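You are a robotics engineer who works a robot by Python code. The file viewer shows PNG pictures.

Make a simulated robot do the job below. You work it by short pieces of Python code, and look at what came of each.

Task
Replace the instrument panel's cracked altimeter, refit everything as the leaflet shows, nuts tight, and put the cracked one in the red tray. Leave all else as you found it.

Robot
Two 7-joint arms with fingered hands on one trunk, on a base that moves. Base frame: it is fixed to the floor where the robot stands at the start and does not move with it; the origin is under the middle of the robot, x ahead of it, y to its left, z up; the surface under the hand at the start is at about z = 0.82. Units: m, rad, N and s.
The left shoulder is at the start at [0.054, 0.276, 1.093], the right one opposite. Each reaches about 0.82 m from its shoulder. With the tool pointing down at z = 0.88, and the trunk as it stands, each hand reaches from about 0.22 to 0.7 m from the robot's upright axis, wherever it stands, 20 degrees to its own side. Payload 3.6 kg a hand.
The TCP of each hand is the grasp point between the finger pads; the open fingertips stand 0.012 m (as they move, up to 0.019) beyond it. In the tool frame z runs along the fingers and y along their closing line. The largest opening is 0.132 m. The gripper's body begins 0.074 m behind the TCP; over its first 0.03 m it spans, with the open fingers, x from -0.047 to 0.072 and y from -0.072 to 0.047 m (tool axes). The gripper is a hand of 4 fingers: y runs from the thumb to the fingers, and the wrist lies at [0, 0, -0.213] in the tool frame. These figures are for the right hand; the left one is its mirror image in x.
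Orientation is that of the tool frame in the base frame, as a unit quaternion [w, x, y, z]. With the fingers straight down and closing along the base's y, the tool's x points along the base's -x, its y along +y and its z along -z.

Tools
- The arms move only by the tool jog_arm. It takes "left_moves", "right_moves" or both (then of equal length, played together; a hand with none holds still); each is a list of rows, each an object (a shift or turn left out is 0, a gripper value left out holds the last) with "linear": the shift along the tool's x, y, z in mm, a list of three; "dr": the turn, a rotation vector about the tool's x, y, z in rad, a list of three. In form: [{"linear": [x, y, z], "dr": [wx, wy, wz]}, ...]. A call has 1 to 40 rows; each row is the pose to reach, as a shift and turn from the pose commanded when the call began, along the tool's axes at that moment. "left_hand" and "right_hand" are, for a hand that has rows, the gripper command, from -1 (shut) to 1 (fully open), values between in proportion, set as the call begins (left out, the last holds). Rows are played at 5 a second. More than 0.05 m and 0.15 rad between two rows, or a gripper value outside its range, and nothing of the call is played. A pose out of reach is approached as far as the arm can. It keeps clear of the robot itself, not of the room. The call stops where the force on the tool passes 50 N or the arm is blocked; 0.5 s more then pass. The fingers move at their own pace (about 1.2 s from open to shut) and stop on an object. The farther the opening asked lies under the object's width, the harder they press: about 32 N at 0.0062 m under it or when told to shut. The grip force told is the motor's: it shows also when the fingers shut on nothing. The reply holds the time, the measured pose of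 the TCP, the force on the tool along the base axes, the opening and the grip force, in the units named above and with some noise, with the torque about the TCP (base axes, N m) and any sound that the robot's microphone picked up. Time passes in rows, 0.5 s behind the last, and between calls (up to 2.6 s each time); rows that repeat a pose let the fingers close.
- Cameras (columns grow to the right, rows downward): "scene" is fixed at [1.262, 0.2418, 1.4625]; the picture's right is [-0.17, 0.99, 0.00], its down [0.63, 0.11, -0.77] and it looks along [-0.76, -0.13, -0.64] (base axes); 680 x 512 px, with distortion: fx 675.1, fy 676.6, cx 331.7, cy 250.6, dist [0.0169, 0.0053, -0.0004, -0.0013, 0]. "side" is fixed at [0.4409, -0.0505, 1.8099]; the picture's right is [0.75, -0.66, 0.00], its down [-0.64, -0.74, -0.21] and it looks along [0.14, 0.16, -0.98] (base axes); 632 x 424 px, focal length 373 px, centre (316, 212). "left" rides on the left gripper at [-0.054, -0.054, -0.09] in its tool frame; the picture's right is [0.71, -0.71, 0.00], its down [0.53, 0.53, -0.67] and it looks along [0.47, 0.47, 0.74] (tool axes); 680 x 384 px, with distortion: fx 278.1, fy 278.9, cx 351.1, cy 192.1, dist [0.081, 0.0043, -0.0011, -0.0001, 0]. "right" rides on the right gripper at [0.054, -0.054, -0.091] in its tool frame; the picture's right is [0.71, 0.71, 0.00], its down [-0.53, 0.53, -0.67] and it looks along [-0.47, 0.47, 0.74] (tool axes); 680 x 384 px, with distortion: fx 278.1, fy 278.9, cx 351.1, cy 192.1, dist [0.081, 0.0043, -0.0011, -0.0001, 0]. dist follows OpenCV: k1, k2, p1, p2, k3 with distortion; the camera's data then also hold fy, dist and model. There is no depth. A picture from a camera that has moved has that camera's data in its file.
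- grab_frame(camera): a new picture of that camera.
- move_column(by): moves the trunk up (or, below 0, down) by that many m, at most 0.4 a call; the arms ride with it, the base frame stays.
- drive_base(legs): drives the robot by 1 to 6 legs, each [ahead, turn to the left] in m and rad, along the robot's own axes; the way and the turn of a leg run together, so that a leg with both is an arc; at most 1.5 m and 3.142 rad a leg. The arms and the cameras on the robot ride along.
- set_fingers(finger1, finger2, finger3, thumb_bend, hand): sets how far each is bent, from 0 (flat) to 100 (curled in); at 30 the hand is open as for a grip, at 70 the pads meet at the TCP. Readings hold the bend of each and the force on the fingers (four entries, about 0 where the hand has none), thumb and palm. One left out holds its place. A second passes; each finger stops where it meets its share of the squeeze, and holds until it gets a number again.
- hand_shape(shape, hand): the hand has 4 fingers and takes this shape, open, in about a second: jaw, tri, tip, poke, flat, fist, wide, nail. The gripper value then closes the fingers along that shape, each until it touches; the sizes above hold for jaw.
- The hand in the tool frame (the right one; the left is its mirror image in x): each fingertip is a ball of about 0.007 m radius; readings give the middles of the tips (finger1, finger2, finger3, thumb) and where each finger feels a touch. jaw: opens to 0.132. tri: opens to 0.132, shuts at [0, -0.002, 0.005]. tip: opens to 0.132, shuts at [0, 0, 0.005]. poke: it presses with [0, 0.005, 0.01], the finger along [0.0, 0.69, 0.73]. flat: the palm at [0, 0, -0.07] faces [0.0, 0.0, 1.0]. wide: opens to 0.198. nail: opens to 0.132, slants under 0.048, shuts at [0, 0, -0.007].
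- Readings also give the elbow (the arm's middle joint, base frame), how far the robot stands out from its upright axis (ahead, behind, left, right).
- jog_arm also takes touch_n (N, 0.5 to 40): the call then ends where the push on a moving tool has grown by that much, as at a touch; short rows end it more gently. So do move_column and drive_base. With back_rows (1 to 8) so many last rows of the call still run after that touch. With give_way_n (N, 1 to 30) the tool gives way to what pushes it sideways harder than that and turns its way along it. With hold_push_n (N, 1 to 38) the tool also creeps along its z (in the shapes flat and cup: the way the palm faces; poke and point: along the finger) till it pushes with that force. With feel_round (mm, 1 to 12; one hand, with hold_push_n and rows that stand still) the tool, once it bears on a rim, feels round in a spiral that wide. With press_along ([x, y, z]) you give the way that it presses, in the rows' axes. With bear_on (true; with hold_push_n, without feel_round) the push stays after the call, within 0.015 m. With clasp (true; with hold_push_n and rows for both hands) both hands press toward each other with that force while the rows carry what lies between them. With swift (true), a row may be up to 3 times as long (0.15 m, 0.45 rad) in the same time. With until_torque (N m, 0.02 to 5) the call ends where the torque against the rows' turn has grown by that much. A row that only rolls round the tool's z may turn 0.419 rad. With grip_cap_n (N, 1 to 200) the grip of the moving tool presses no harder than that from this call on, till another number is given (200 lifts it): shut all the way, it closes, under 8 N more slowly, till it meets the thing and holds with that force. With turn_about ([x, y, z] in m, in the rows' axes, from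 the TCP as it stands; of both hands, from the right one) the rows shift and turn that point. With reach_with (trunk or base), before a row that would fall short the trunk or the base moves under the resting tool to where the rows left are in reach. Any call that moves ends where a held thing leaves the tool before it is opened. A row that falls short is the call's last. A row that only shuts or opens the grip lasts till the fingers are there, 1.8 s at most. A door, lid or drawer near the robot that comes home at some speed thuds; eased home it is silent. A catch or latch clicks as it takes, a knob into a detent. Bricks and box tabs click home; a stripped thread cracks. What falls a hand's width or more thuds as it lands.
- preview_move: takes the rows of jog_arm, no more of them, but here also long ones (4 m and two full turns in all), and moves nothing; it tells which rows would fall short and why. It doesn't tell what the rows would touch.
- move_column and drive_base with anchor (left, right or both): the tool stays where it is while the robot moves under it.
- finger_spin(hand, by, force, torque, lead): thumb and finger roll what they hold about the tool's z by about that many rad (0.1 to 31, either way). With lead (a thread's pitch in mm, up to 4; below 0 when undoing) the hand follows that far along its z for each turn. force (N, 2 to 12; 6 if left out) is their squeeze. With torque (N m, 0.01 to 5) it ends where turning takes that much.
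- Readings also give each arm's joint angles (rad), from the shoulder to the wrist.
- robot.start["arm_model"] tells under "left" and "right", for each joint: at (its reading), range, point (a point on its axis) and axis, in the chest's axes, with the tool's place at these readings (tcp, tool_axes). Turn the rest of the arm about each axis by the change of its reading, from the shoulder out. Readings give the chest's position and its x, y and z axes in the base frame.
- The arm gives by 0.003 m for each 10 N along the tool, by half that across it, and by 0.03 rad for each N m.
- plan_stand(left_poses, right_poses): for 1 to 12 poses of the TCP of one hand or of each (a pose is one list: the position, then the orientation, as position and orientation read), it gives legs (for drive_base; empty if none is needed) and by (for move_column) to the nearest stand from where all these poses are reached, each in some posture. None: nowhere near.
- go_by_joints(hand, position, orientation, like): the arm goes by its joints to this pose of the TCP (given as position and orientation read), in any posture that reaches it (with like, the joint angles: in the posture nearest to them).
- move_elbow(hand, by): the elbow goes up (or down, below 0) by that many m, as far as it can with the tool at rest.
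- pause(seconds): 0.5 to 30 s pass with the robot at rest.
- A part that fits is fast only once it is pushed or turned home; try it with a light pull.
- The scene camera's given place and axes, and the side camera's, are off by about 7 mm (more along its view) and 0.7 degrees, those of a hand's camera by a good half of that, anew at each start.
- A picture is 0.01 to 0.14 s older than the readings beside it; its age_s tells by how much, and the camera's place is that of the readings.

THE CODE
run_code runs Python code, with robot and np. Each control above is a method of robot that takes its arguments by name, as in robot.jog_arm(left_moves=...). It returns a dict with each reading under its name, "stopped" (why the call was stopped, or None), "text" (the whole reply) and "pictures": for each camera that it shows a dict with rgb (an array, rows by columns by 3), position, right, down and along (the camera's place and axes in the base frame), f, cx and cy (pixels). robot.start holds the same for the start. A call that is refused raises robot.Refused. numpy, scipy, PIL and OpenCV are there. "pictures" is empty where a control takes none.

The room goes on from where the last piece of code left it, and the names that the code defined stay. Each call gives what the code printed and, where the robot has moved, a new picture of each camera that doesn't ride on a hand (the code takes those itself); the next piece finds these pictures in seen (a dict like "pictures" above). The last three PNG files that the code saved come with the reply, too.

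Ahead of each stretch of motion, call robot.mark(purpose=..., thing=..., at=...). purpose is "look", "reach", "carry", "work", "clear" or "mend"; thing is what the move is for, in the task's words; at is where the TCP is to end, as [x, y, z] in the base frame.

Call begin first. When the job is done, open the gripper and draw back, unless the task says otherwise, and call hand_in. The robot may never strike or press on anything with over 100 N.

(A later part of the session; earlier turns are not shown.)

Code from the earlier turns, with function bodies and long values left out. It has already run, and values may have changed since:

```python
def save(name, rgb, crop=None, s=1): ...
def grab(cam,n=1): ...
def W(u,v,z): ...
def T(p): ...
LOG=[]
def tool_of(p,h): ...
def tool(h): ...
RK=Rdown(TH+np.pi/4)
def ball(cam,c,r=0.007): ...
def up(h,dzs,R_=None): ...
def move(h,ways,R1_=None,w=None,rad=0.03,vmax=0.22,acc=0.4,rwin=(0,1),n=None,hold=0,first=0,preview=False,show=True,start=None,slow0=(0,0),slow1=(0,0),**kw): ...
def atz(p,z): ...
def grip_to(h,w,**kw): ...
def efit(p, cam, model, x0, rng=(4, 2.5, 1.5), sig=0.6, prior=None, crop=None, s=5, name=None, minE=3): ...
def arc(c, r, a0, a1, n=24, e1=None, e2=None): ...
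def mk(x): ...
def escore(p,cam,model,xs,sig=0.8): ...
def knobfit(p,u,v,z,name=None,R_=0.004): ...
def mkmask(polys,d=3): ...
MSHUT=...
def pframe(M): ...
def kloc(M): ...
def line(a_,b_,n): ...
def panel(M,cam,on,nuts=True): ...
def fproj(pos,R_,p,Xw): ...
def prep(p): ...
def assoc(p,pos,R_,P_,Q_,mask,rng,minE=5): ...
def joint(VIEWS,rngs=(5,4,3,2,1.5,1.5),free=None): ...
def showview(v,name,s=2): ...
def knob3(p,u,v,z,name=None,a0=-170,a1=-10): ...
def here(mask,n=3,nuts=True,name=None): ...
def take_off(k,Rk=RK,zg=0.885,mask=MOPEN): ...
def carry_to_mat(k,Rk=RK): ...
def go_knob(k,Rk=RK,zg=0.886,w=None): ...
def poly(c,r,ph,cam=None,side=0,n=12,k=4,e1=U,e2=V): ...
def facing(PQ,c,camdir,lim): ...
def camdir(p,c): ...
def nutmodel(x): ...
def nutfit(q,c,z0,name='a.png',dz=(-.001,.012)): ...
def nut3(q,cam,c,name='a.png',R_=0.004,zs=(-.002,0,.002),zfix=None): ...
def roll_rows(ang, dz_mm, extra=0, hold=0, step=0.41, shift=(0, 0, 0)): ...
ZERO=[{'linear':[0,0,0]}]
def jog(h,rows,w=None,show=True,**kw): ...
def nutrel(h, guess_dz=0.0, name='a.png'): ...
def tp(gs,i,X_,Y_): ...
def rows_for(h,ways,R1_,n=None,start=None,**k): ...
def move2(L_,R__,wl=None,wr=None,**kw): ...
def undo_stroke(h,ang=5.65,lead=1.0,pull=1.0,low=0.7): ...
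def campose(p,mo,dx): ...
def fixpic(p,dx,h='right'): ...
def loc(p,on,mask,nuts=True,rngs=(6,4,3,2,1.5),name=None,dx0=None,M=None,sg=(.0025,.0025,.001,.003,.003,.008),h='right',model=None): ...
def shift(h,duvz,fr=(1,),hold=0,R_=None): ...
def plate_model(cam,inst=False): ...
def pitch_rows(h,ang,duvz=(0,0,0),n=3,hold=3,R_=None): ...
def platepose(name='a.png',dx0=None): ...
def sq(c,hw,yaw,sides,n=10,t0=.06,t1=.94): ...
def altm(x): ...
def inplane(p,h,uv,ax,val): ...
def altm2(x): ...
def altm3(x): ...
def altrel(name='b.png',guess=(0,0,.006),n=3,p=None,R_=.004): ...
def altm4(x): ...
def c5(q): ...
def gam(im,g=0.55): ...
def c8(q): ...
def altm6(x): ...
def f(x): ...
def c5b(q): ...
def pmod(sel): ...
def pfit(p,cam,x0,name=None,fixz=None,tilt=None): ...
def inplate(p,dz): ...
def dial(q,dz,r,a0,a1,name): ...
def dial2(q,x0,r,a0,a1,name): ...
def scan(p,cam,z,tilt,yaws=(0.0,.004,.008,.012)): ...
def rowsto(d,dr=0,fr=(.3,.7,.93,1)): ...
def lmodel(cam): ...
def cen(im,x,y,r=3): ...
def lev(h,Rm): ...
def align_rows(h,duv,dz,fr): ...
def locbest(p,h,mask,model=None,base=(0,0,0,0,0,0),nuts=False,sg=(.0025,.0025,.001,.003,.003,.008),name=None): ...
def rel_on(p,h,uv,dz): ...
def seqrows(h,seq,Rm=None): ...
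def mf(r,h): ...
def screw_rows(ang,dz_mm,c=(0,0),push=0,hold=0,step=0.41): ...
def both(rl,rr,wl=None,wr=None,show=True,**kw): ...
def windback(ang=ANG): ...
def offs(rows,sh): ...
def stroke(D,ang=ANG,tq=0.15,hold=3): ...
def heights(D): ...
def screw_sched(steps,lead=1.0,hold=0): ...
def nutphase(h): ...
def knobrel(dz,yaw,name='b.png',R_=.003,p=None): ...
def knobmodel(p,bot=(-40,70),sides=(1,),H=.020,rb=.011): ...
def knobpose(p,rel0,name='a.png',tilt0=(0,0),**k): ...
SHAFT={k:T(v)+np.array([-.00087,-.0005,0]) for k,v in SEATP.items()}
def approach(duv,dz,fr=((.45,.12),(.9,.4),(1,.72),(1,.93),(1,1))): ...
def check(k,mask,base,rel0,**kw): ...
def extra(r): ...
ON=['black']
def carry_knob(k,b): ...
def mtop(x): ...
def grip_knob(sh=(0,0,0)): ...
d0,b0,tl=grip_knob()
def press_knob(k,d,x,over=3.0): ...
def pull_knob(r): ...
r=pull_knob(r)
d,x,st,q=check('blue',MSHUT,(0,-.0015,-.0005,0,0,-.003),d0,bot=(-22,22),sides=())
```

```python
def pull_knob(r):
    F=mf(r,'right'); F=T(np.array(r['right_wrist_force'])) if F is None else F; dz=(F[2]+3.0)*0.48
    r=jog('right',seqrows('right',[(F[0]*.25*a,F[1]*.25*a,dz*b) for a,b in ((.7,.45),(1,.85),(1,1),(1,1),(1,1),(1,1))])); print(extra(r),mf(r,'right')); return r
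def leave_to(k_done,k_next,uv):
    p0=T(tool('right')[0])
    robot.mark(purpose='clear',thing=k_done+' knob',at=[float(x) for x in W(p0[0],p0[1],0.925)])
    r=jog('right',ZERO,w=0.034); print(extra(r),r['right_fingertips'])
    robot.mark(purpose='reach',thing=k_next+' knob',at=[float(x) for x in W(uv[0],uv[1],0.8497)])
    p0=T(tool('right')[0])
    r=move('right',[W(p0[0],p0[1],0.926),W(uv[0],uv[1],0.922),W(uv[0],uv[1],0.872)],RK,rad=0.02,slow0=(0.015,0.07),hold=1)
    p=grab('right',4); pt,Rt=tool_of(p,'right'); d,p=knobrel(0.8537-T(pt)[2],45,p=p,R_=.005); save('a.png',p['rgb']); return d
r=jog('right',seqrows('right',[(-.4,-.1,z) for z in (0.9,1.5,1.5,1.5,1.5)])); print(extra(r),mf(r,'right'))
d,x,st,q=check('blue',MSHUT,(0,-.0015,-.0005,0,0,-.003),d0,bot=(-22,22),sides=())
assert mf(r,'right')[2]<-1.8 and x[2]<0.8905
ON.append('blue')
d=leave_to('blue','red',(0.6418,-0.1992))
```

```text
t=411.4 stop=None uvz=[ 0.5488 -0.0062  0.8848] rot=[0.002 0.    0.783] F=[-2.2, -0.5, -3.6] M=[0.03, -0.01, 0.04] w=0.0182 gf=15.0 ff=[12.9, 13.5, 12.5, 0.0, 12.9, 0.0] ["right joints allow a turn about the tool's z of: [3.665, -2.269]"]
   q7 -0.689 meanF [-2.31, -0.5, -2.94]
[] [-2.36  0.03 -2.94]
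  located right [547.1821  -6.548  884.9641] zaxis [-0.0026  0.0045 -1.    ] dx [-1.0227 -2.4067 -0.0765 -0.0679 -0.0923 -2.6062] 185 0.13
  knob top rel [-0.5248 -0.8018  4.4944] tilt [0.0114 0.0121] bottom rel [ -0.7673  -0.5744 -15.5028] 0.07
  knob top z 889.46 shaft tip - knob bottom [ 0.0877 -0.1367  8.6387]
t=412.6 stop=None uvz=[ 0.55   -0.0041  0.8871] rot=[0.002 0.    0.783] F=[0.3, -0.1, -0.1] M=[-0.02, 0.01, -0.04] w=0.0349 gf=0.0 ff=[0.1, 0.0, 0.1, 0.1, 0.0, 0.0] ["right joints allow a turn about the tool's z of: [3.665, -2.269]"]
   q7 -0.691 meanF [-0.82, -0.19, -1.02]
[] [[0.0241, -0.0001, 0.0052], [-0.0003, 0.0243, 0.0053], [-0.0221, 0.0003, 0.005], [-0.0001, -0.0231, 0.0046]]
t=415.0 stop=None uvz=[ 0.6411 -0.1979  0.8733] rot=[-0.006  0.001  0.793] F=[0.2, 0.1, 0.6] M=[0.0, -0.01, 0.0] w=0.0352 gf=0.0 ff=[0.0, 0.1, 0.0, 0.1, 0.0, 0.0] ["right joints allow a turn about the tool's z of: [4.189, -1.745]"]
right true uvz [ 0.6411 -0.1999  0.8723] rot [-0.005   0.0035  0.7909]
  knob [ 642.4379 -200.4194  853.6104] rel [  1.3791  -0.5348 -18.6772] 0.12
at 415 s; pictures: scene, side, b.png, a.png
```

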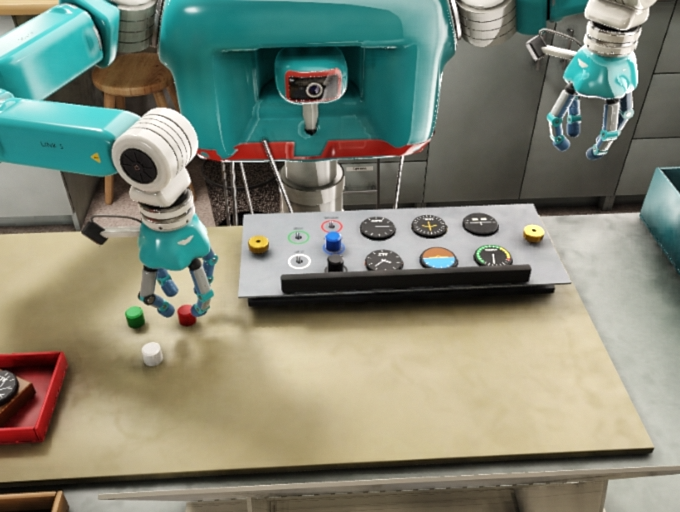

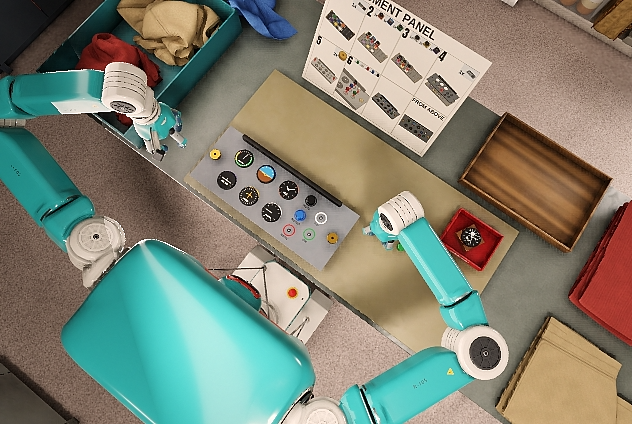

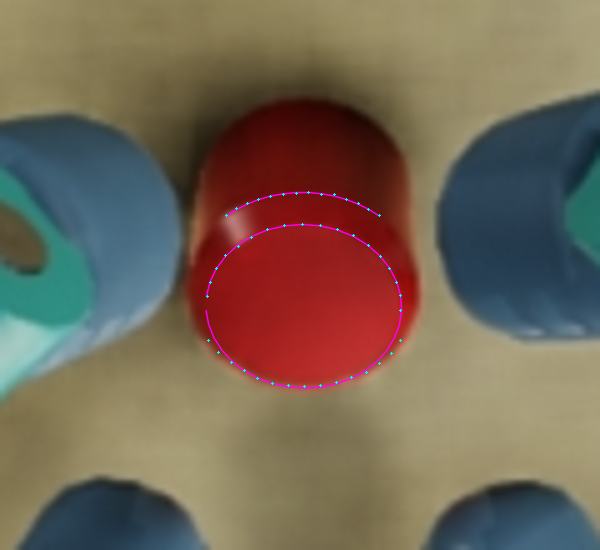

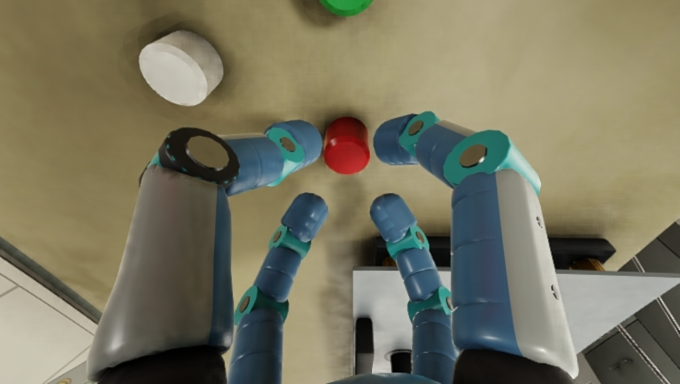

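```python
def down_on(d):
    r=approach(d[:2],d[2]-3.8,fr=((.6,.15),(1,.5),(1,.85),(1,1)))
    d2,p=knobrel(.004,45,name=None); assert np.abs(d2[:2]).max()<3.0 and 1.5<d2[2]<6.5; return d2
d2=down_on(d)
sh=np.r_[d2[:2]*(np.hypot(*d2[:2])>0.9),0]
d0,b0,tl=grip_knob(sh)
assert np.abs(tl).max()<0.06 and np.abs(d0[:2]).max()<2.5
OFF=np.array([0.0012,0.0022,0.0])
r=carry_knob('red',b0)
d,x,st,q=check('red',MSHUT,(0,-.0015,-.0005,0,0,-.003),d0,bot=(-22,22),sides=())
```

```text
t=416.2 stop=None uvz=[ 0.6422 -0.1994  0.8499] rot=[-0.006  0.001  0.793] F=[-1.0, 0.1, -1.0] M=[-0.05, -0.04, -0.02] w=0.0352 gf=0.0 ff=[0.1, 0.0, 0.0, 0.0, 0.1, 0.1] ["right joints allow a turn about the tool's z of: [4.189, -1.745]"]
   q7 -1.178 meanF None
  knob [ 641.8246 -198.1556  853.5001] rel [-0.5327  0.4956  3.4738] 0.1
t=417.8 stop=None uvz=[ 0.6423 -0.1995  0.85  ] rot=[-0.006  0.001  0.793] F=[-1.0, 0.3, -0.2] M=[0.0, 0.0, -0.01] w=0.0194 gf=15.2 ff=[13.7, 13.0, 13.6, 0.0, 12.9, 0.0] ["right joints allow a turn about the tool's z of: [4.189, -1.745]"]
   q7 -1.178 meanF [0.16, 0.08, 0.38]
[[0.0151, -0.0002, 0.0035], [0.0001, 0.0136, 0.0033], [-0.0137, 0.0001, 0.0052], [-0.0006, -0.0147, 0.0039]]
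  knob [ 642.5785 -198.9897  854.3535] rel [ 0.0752 -0.3046  4.137 ] 0.11
  knob top rel [ 0.0948 -0.3606  4.1997] tilt [-0.0018  0.0065] bottom rel [ -0.0343  -0.3964 -15.7999] 0.07
t=420.7 stop=None uvz=[ 0.5011 -0.0045  0.8961] rot=[ 0.    -0.002  0.781] F=[0.2, 0.3, -0.1] M=[-0.01, 0.01, -0.03] w=0.0196 gf=14.7 ff=[13.0, 12.8, 13.1, 0.0, 12.9, 0.0] ["right joints allow a turn about the tool's z of: [3.491, -2.443]"]
right true uvz [ 0.5011 -0.0048  0.897 ] rot [ 0.0021 -0.0001  0.78  ]
  located right [499.9194  -6.0096 896.8492] zaxis [ 0.0023  0.0035 -1.    ] dx [-1.6078 -1.2968 -0.2185  1.3923 -2.5526 -2.3461] 251 0.13
  knob top rel [ 0.1853 -0.8919  4.861 ] tilt [0.0052 0.0288] bottom rel [ -0.3907  -0.787  -15.1305] 0.08
  knob top z 901.71 shaft tip - knob bottom [-0.8557 -0.5107 -3.6187]
at 421 s; pictures: scene, side, c.png, b.png, a.png
```

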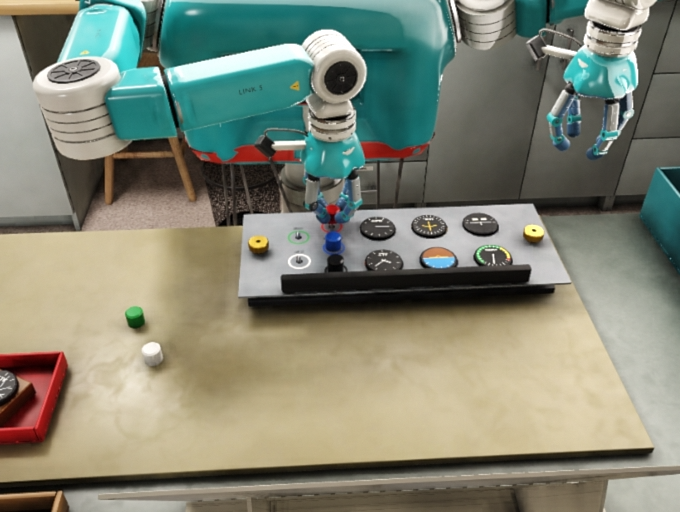

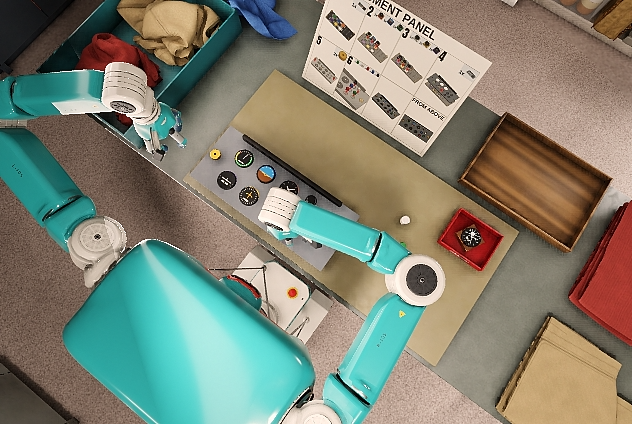

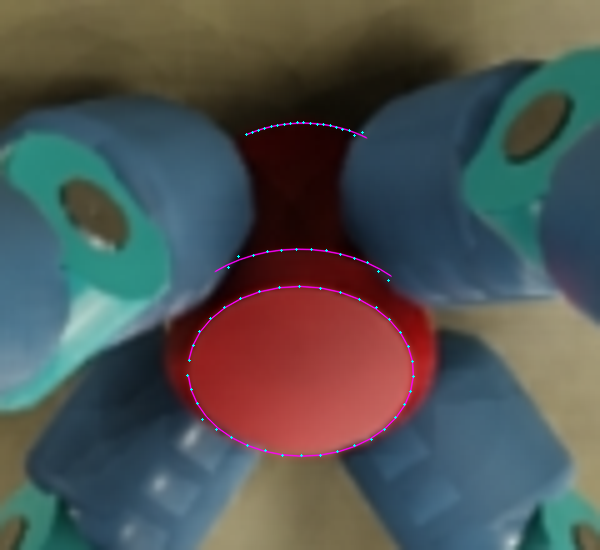

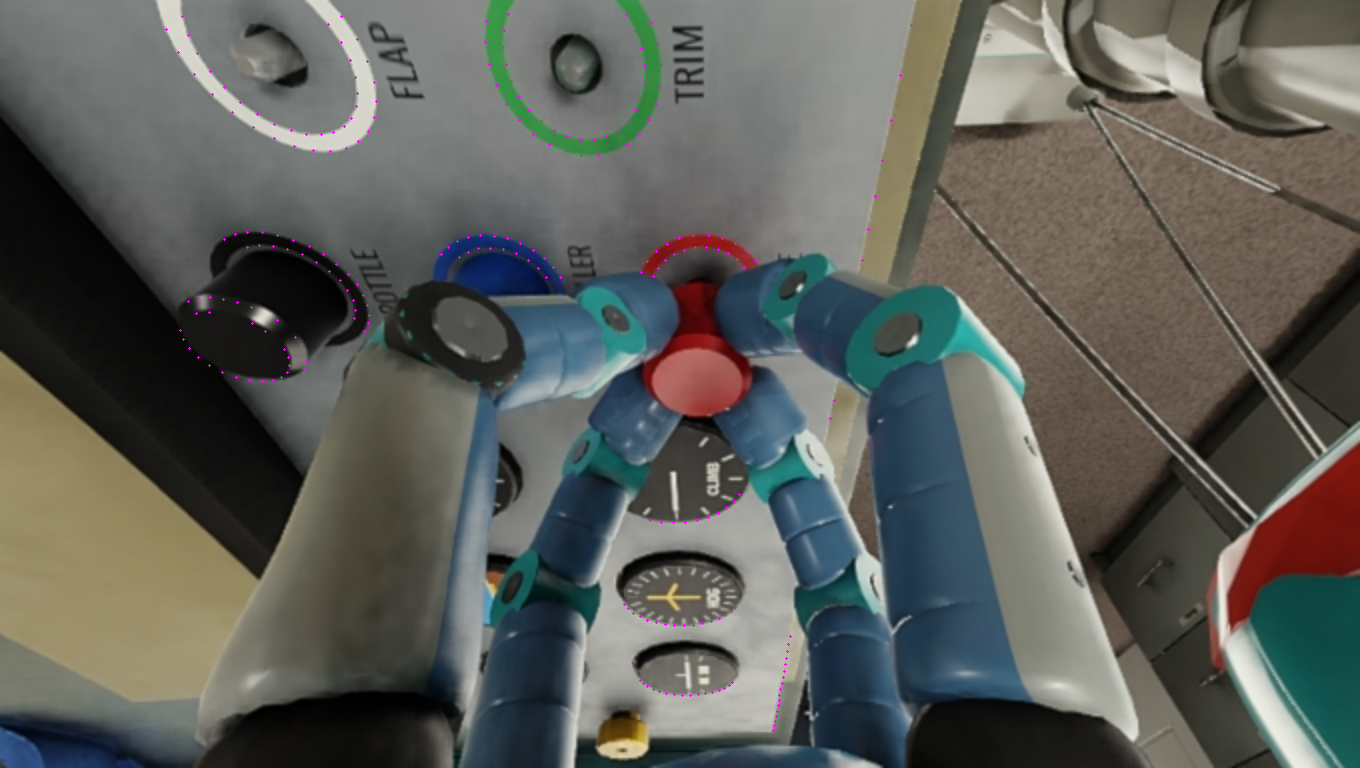

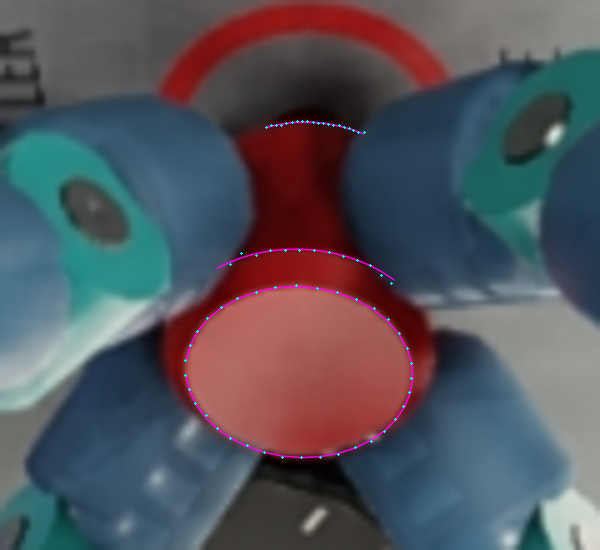

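```python
def seat_knob(k,d,x,d0):
    r=press_knob(k,d-np.array([.3,.15,0]),x,over=2.5); snap=any('snap' in e for e in extra(r))
    d,x,st,q=check(k,MSHUT,(-.0005,-.0015,-.0005,0,0,-.003),d0+np.array([0,0,.7]),bot=(-22,22),sides=())
    assert snap and x[2]<0.8905
    r=pull_knob(r)
    d,x,st,q=check(k,MSHUT,(-.0005,-.0015,-.0005,0,0,-.003),d0,bot=(-22,22),sides=()); return r,x
r,x=seat_knob('red',d,x,d0)
```

```text
t=423.6 stop=None uvz=[ 0.4992 -0.0069  0.8841] rot=[0.    0.    0.783] F=[-0.6, -3.4, 6.8] M=[-0.01, -0.01, 0.0] w=0.0195 gf=15.1 ff=[15.2, 13.1, 13.9, 0.0, 14.3, 0.0] ["right joints allow a turn about the tool's z of: [3.491, -2.443]", 'heard: snap']
   q7 -0.518 meanF [-0.39, -2.97, 6.25]
['heard: snap'] [-1.04 -2.81  6.25] [[0.0151, -0.0002, 0.0035], [0.0001, 0.0136, 0.0033], [-0.0131, 0.0001, 0.0042], [-0.0006, -0.0147, 0.0039]]
  located right [498.6721  -6.8266 884.9019] zaxis [ 0.0038  0.0028 -1.    ] dx [-1.1601 -1.653  -0.5166 -0.0899 -2.5056 -3.3427] 235 0.14
  knob top rel [-0.0218 -0.4388  4.4188] tilt [0.015 0.014] bottom rel [ -0.3011  -0.1388 -15.577 ] 0.09
  knob top z 889.32 shaft tip - knob bottom [ 0.3019 -0.342   8.7751]
t=425.3 stop=None uvz=[ 0.4987 -0.0055  0.8846] rot=[0.    0.    0.778] F=[1.0, 0.3, -3.2] M=[0.0, 0.02, -0.04] w=0.0196 gf=15.0 ff=[13.0, 12.2, 14.2, 0.0, 13.1, 0.1] ["right joints allow a turn about the tool's z of: [3.491, -2.443]"]
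   q7 -0.517 meanF [0.78, 0.07, -3.59]
[] [ 0.78 -0.11 -3.59]
  located right [498.6096  -7.0208 885.5554] zaxis [ 0.0022  0.003  -1.    ] dx [-1.0657 -2.0766 -0.5751  1.2236 -3.3552 -4.1453] 233 0.13
  knob top rel [ 0.0541 -0.1848  3.7084] tilt [0.0151 0.009 ] bottom rel [ -0.1268   0.1163 -16.2885] 0.07
  knob top z 889.26 shaft tip - knob bottom [ 0.1901 -0.4028  8.8331]
at 425 s; pictures: scene, side, b.png, a.png
```

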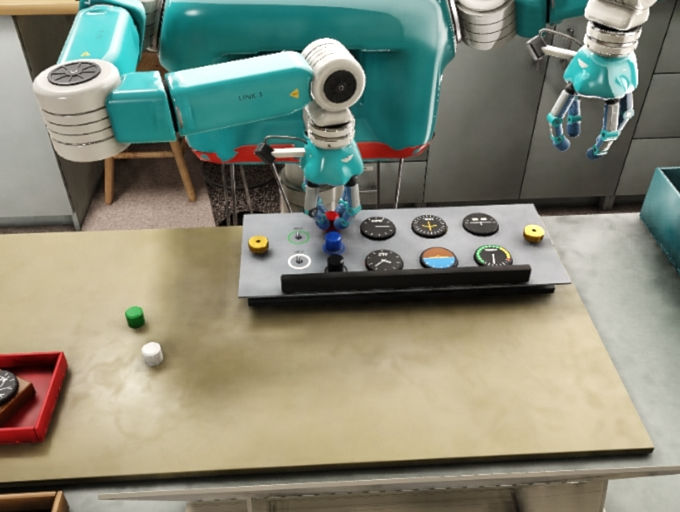

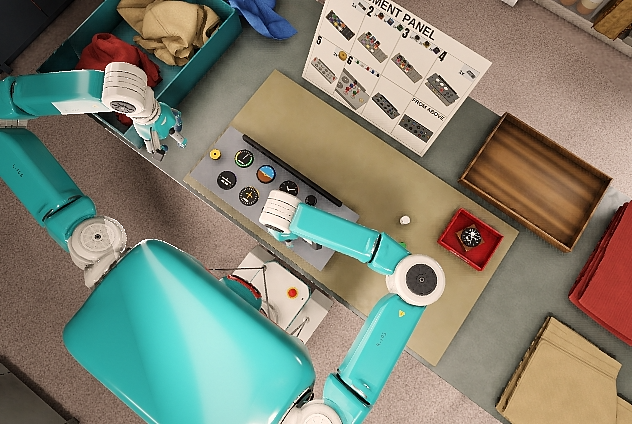

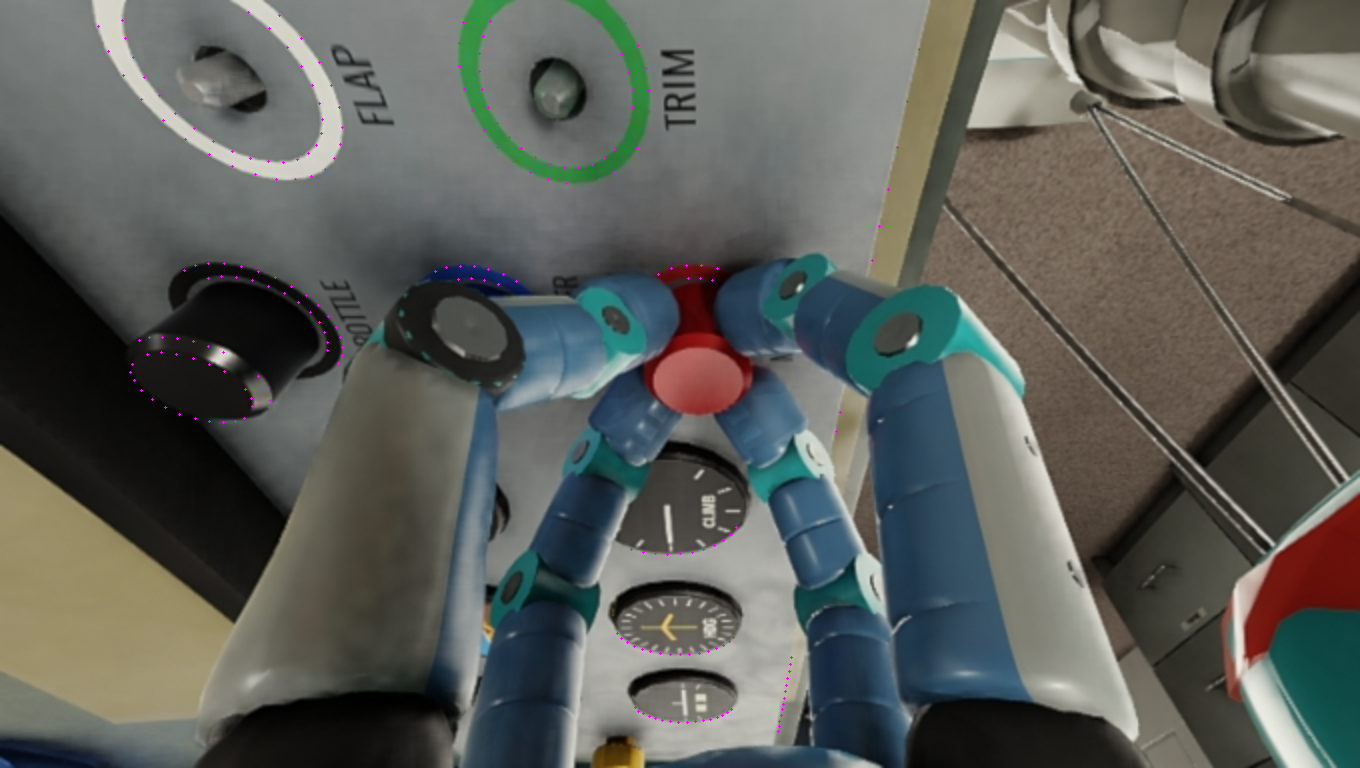

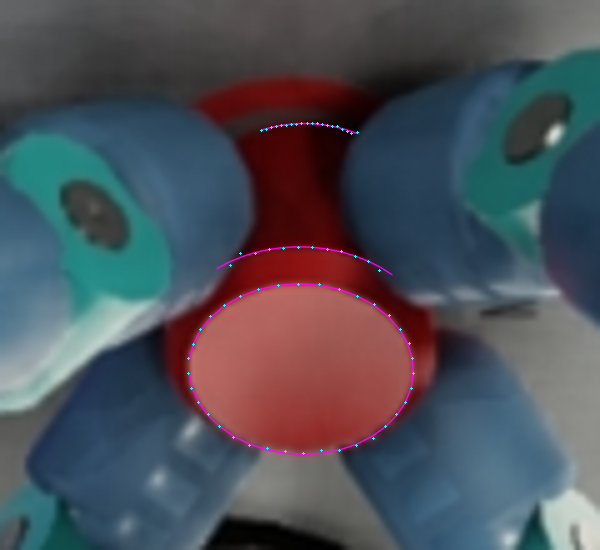

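```python
ON.append('red')
d=leave_to('red','green',(0.6405,-0.2645))
```

```text
t=426.8 stop=None uvz=[ 0.4992 -0.0057  0.8869] rot=[0.    0.    0.778] F=[0.4, 0.8, 0.7] M=[0.01, 0.02, 0.02] w=0.0341 gf=0.1 ff=[0.0, 0.1, 0.1, 0.0, 0.1, 0.0] ["right joints allow a turn about the tool's z of: [3.491, -2.443]"]
   q7 -0.515 meanF [0.56, -0.38, -0.95]
[] [[0.0234, 0.0006, 0.0046], [-0.0001, 0.023, 0.0048], [-0.0245, -0.0003, 0.005], [-0.0004, -0.0227, 0.0047]]
t=429.6 stop=None uvz=[ 0.6432 -0.2634  0.872 ] rot=[-0.008 -0.001  0.79 ] F=[-0.8, -0.1, 0.3] M=[0.01, -0.03, -0.01] w=0.0332 gf=0.1 ff=[0.0, 0.0, 0.1, 0.0, 0.1, 0.0] ["right joints allow a turn about the tool's z of: [4.189, -1.571]"]
right true uvz [ 0.6425 -0.2624  0.8727] rot [-0.004  -0.0032  0.7893]
  knob [ 642.1421 -263.7173  854.1503] rel [ -0.3173  -1.2864 -18.5003] 0.14
at 430 s; pictures: scene, side, b.png, a.png
```

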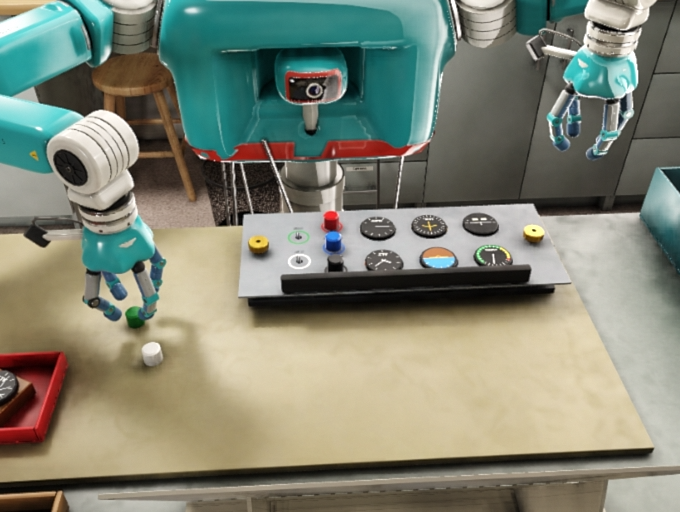

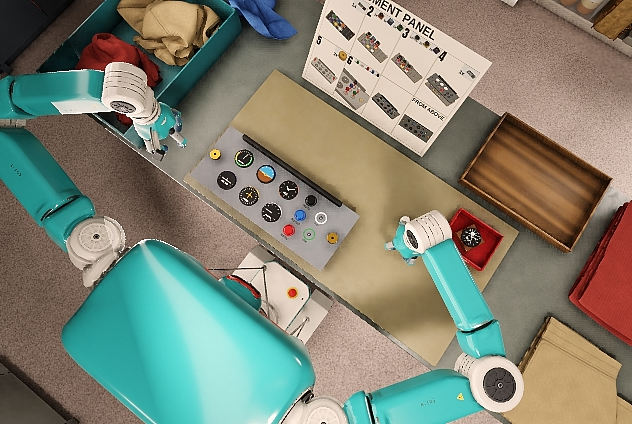

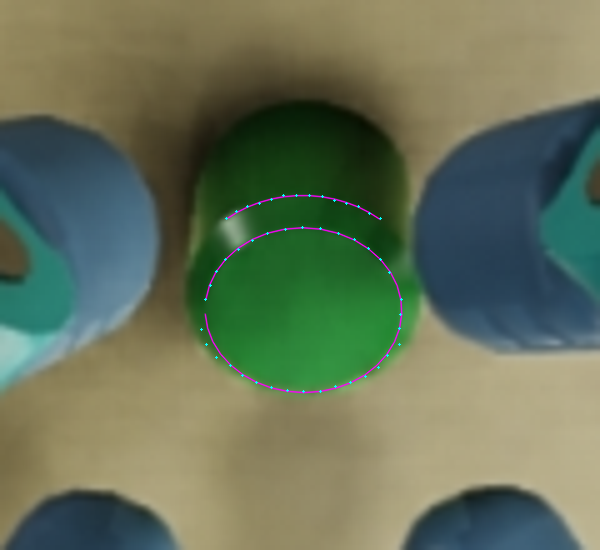

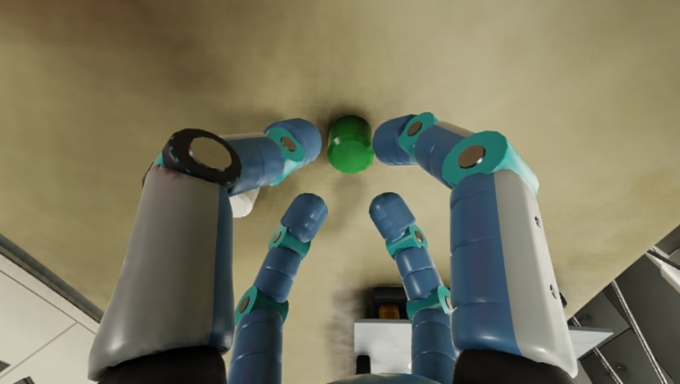

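```python
d2=down_on(d)
sh=np.r_[d2[:2]*(np.hypot(*d2[:2])>0.9),0]
d0,b0,tl=grip_knob(sh)
assert np.abs(tl).max()<0.06 and np.abs(d0[:2]).max()<2.5
OFF=np.array([0.0008,0.0017,0.0])
r=carry_knob('green',b0)
d,x,st,q=check('green',MSHUT,(-.0005,-.0015,-.0005,0,0,-.003),d0,bot=(-22,22),sides=())
```

```text
t=430.6 stop=None uvz=[ 0.6414 -0.2662  0.85  ] rot=[-0.008 -0.001  0.79 ] F=[0.8, -0.1, 0.4] M=[-0.01, 0.01, 0.0] w=0.0332 gf=0.1 ff=[0.0, 0.0, 0.0, 0.0, 0.1, 0.0] ["right joints allow a turn about the tool's z of: [4.363, -1.571]"]
   q7 -1.297 meanF None
  knob [ 641.6577 -264.1586  854.1338] rel [0.2079 1.9566 2.9485] 0.07
t=431.9 stop=None uvz=[ 0.6422 -0.2639  0.8505] rot=[-0.008 -0.001  0.79 ] F=[-0.3, 0.1, 0.1] M=[0.05, -0.03, -0.04] w=0.0147 gf=15.2 ff=[9.2, 11.8, 9.5, 0.0, 12.3, 0.1] ["right joints allow a turn about the tool's z of: [4.363, -1.571]"]
   q7 -1.293 meanF [0.09, 0.06, 0.65]
[[0.0158, 0.0006, 0.0052], [-0.0003, 0.016, 0.0065], [-0.0134, -0.0004, 0.0045], [-0.0006, -0.013, 0.0046]]
Traceback (most recent call last):
  File "code149", line 3, in <module>
    d0,b0,tl=grip_knob(sh)
             ~~~~~~~~~^^^^
  File "code142", line 3, in grip_knob
    assert min(r['right_finger forces'][:3]+[r['right_finger forces'][4]])>4 and 0.015<r['right_grip_width']<0.024
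           ^^^^^^^^^^^^^^^^^^^^^^^^^^^^^^^^^^^^^^^^^^^^^^^^^^^^^^^^^^^^^^^^^^^^^^^^^^^^^^^^^^^^^^^^^^^^^^^^^^^^^^^
AssertionError
at 432 s; pictures: scene, side
```

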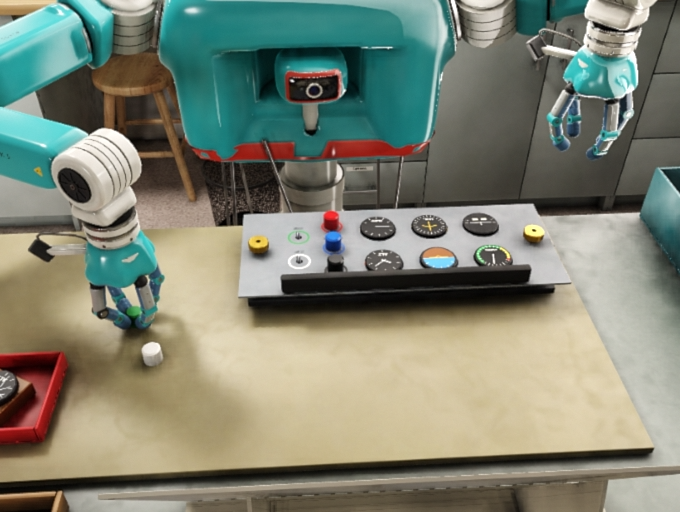

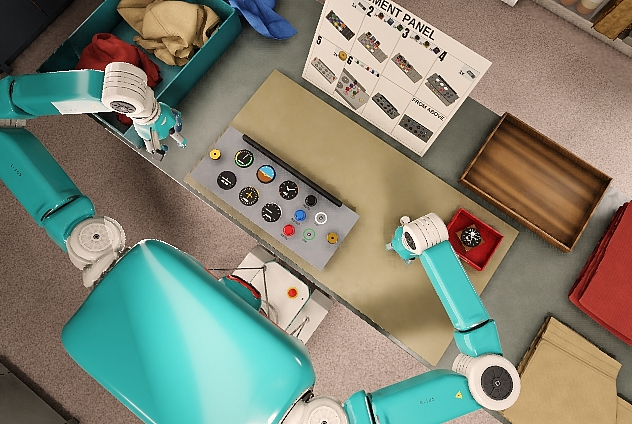

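```python
pk=grab('right',5); d0,_=knobrel(.003,45,p=pk,name=None); x,b0=knobpose(pk,d0,bot=(-25,25),sides=(),name='c.png'); tl=x[3:]; print(LOG[-1].get('right_touch'))
```

```text
knob [ 640.0269 -265.0898  854.5701] rel [-1.0358  0.1617  3.1637] 0.12
  knob top rel [-1.042  -0.011   3.3677] tilt [-0.0051  0.0177] bottom rel [ -1.3957  -0.1133 -16.629 ] 0.07
[[0.0122, -0.0002, 0.0055], [0.0, 0.012, 0.0061], [-0.0083, -0.0001, 0.005], [-0.0008, -0.0099, 0.0066]]
at 432 s; pictures: c.png
```

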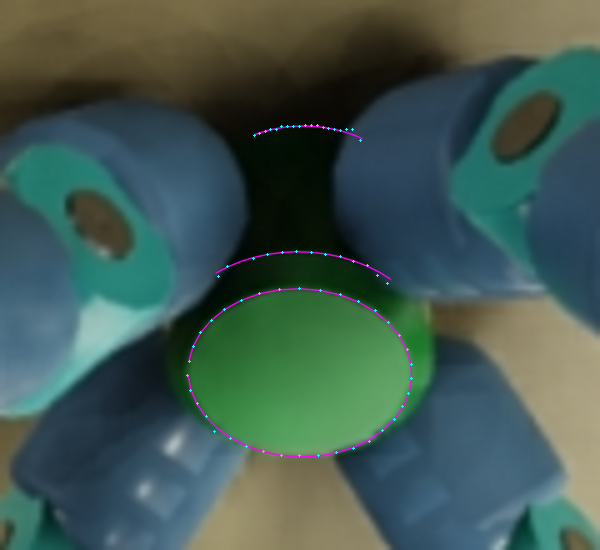

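```python
OFF=np.array([0.0008,0.0017,0.0])
r=carry_knob('green',b0)
d,x,st,q=check('green',MSHUT,(-.0005,-.0015,-.0005,0,0,-.003),d0,bot=(-22,22),sides=())
```

```text
t=434.7 stop=None uvz=[ 0.5233 -0.0502  0.8965] rot=[ 0.    -0.002  0.783] F=[-0.2, 0.6, -0.7] M=[0.02, -0.04, 0.01] w=0.0146 gf=14.9 ff=[13.2, 15.0, 13.3, 0.0, 16.3, 0.1] ["right joints allow a turn about the tool's z of: [3.665, -2.269]"]
right true uvz [ 0.5237 -0.0505  0.8966] rot [ 0.0003 -0.0019  0.7836]
  located right [522.0843 -52.1285 896.5015] zaxis [ 0.0043  0.0017 -1.    ] dx [-2.2564 -1.7513 -0.2317  1.0585 -2.4907 -6.2802] 126 0.12
  knob top rel [-1.0498 -0.0452  3.7567] tilt [ 0.0105 -0.0087] bottom rel [ -0.8751   0.164  -16.2414] 0.08
  knob top z 900.26 shaft tip - knob bottom [-0.5749 -3.1793 -2.16  ]
at 435 s; pictures: scene, side, b.png, a.png
```

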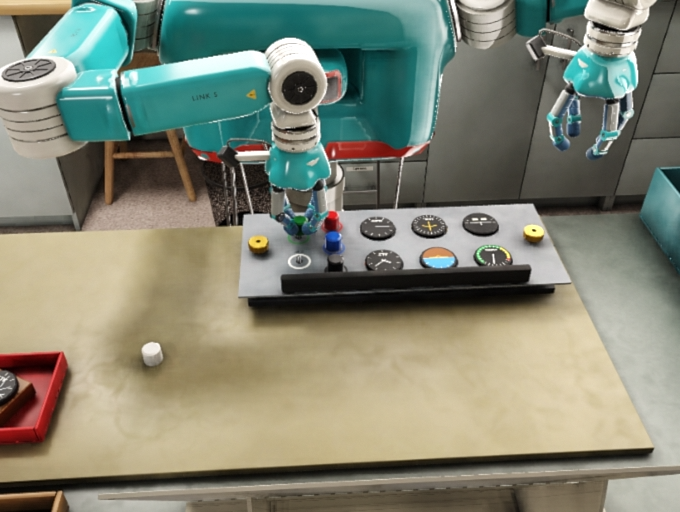

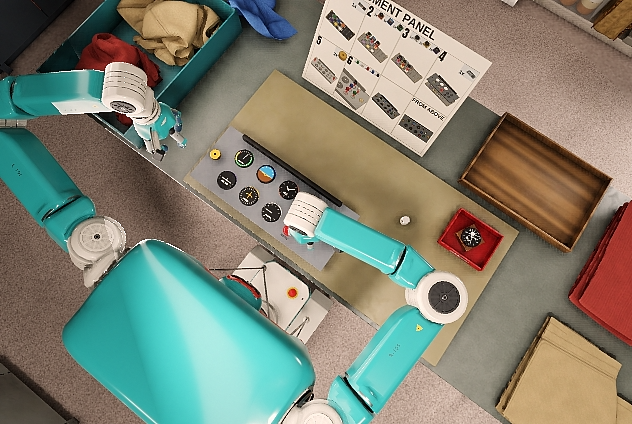

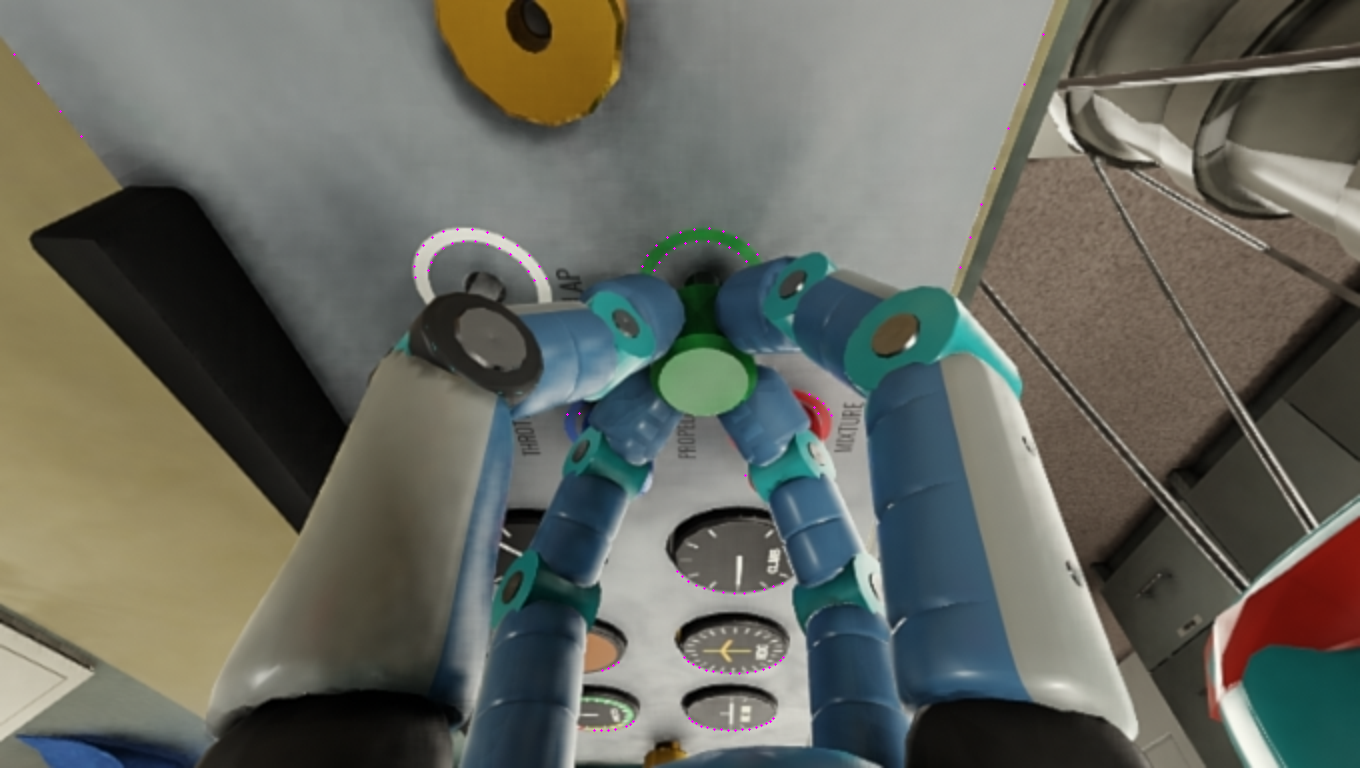

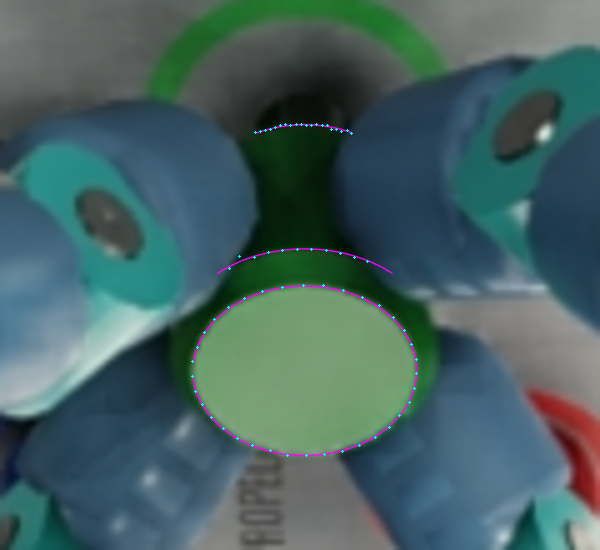

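```python
r,x=seat_knob('green',d,x,d0)
```

```text
t=437.6 stop=None uvz=[ 0.5222 -0.054   0.8868] rot=[ 0.002 -0.002  0.785] F=[-3.5, 0.8, 2.8] M=[0.02, 0.04, -0.04] w=0.0147 gf=15.1 ff=[14.1, 16.4, 13.4, 0.0, 15.9, 0.0] ["right joints allow a turn about the tool's z of: [3.491, -2.269]", 'heard: snap']
   q7 -0.613 meanF [-3.3, 0.81, 3.23]
['heard: snap'] [-3.04  1.53  3.23] [[0.0154, -0.0004, 0.0054], [-0.0001, 0.0158, 0.0055], [-0.0134, -0.0004, 0.0045], [-0.0006, -0.013, 0.0046]]
  located right [522.2062 -55.4062 885.5191] zaxis [ 0.002   0.0052 -1.    ] dx [-1.062  -1.3096 -0.6779  1.4912 -0.5962 -4.9215] 76 0.14
  knob top rel [-1.1213  0.4465  3.5317] tilt [0.014 0.012] bottom rel [ -1.3611   0.7263 -16.4649] 0.12
  knob top z 889.05 shaft tip - knob bottom [-0.2108 -0.4639  9.0458]
t=439.3 stop=None uvz=[ 0.522  -0.0539  0.8872] rot=[-0.002 -0.002  0.783] F=[0.1, 0.4, -4.0] M=[0.03, -0.01, 0.0] w=0.014 gf=15.2 ff=[13.3, 14.8, 13.4, 0.1, 15.1, 0.1] ["right joints allow a turn about the tool's z of: [3.491, -2.269]"]
   q7 -0.607 meanF [0.26, 0.42, -2.96]
[] [ 0.35  0.35 -2.96]
  located right [522.1349 -55.2222 885.9285] zaxis [ 0.0013  0.0031 -1.    ] dx [-0.2499 -0.7155 -0.9017  3.2451 -1.2606 -4.6214] 80 0.2
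  knob top rel [-0.8939  0.2726  3.1347] tilt [0.0176 0.0063] bottom rel [ -1.0192   0.6251 -16.8618] 0.09
  knob top z 889.06 shaft tip - knob bottom [-0.4814 -0.5467  9.0332]
at 439 s; pictures: scene, side, b.png, a.png
```

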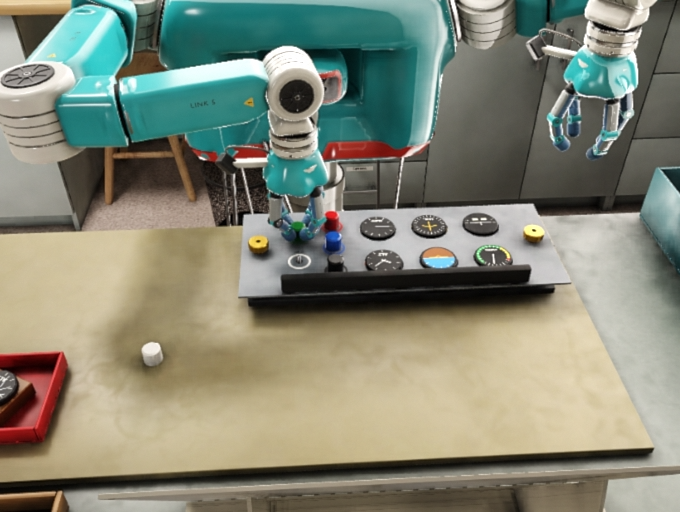

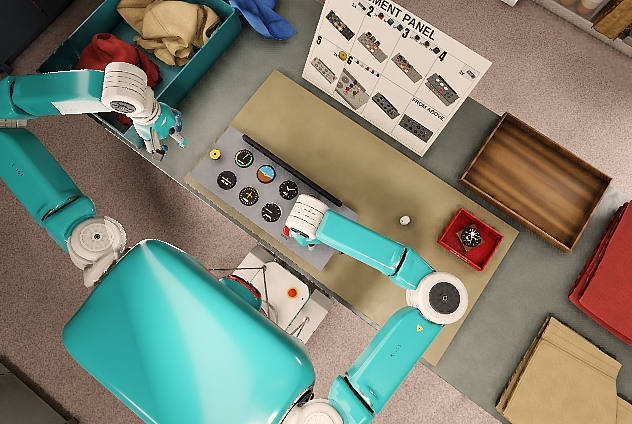

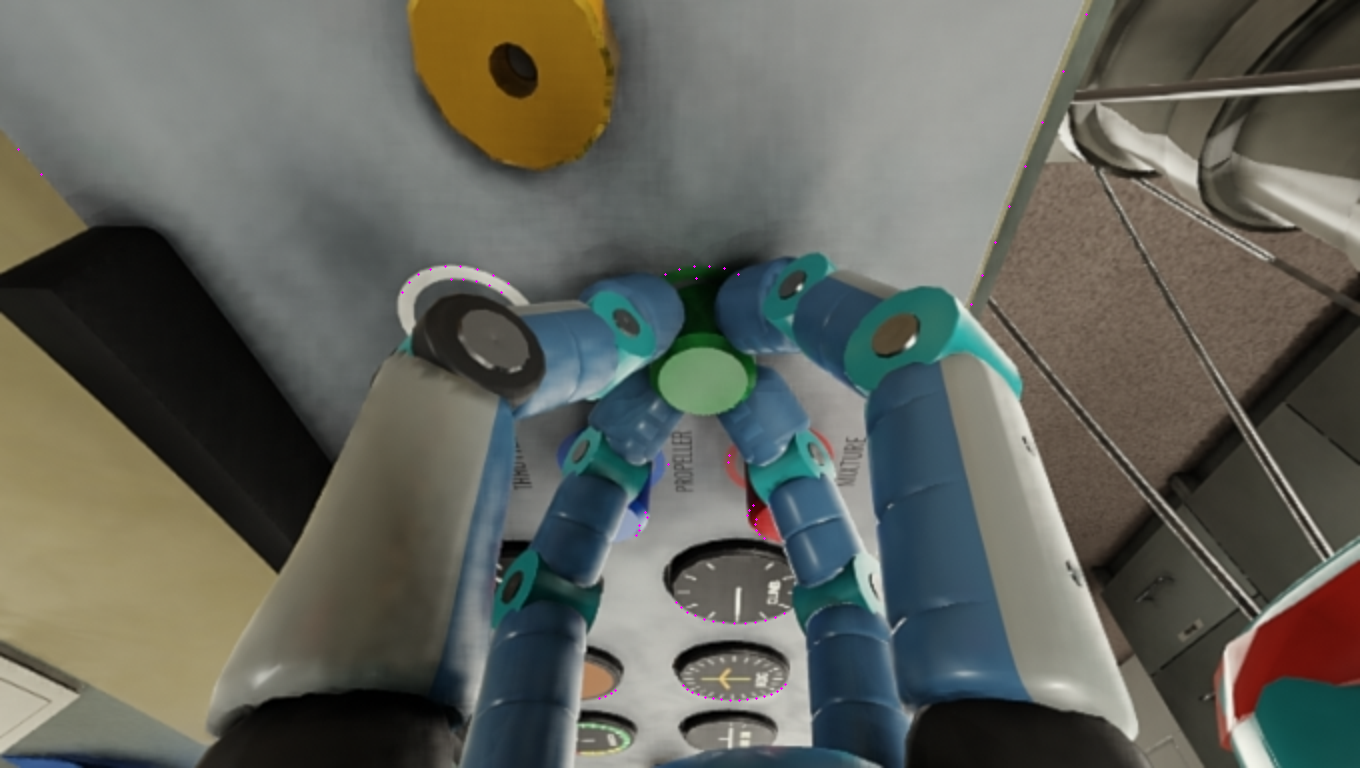

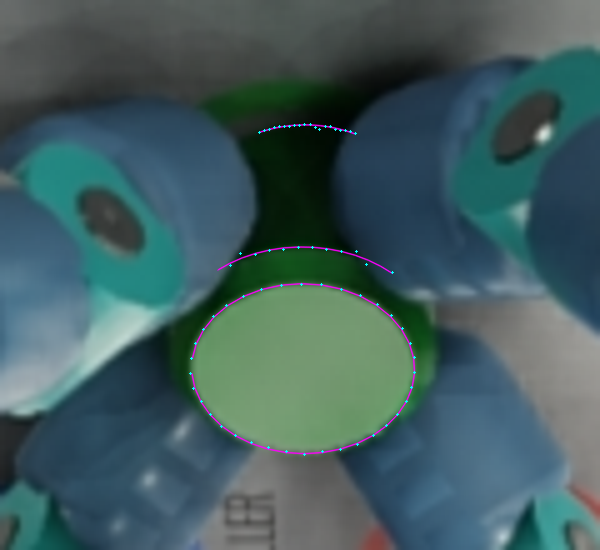

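```python
ON.append('green')
d=leave_to('green','white',(0.7048,-0.2342))
```

```text
t=440.5 stop=None uvz=[ 0.5219 -0.0548  0.8874] rot=[0.    0.    0.783] F=[0.3, 0.8, -0.2] M=[0.01, 0.01, -0.01] w=0.0333 gf=0.2 ff=[0.0, 0.0, 0.1, 0.1, 0.0, 0.0] ["right joints allow a turn about the tool's z of: [3.491, -2.269]"]
   q7 -0.607 meanF [0.12, 0.0, -0.94]
[] [[0.0239, 0.0001, 0.005], [-0.0006, 0.0247, 0.0052], [-0.0237, 0.0007, 0.0052], [0.0001, -0.0234, 0.0059]]
t=443.2 stop=None uvz=[ 0.7065 -0.2364  0.8734] rot=[ 0.    -0.002  0.785] F=[0.1, 0.3, 0.4] M=[-0.01, 0.01, 0.01] w=0.0332 gf=0.1 ff=[0.0, 0.0, 0.0, 0.0, 0.1, 0.1] ["right joints allow a turn about the tool's z of: [4.363, -1.571]"]
right true uvz [ 0.7043 -0.2354  0.8731] rot [0.0011 0.0013 0.7848]
  knob [ 703.8639 -234.4512  855.6513] rel [ -0.4772   0.9737 -17.4154] 0.12
at 443 s; pictures: scene, side, b.png, a.png
```

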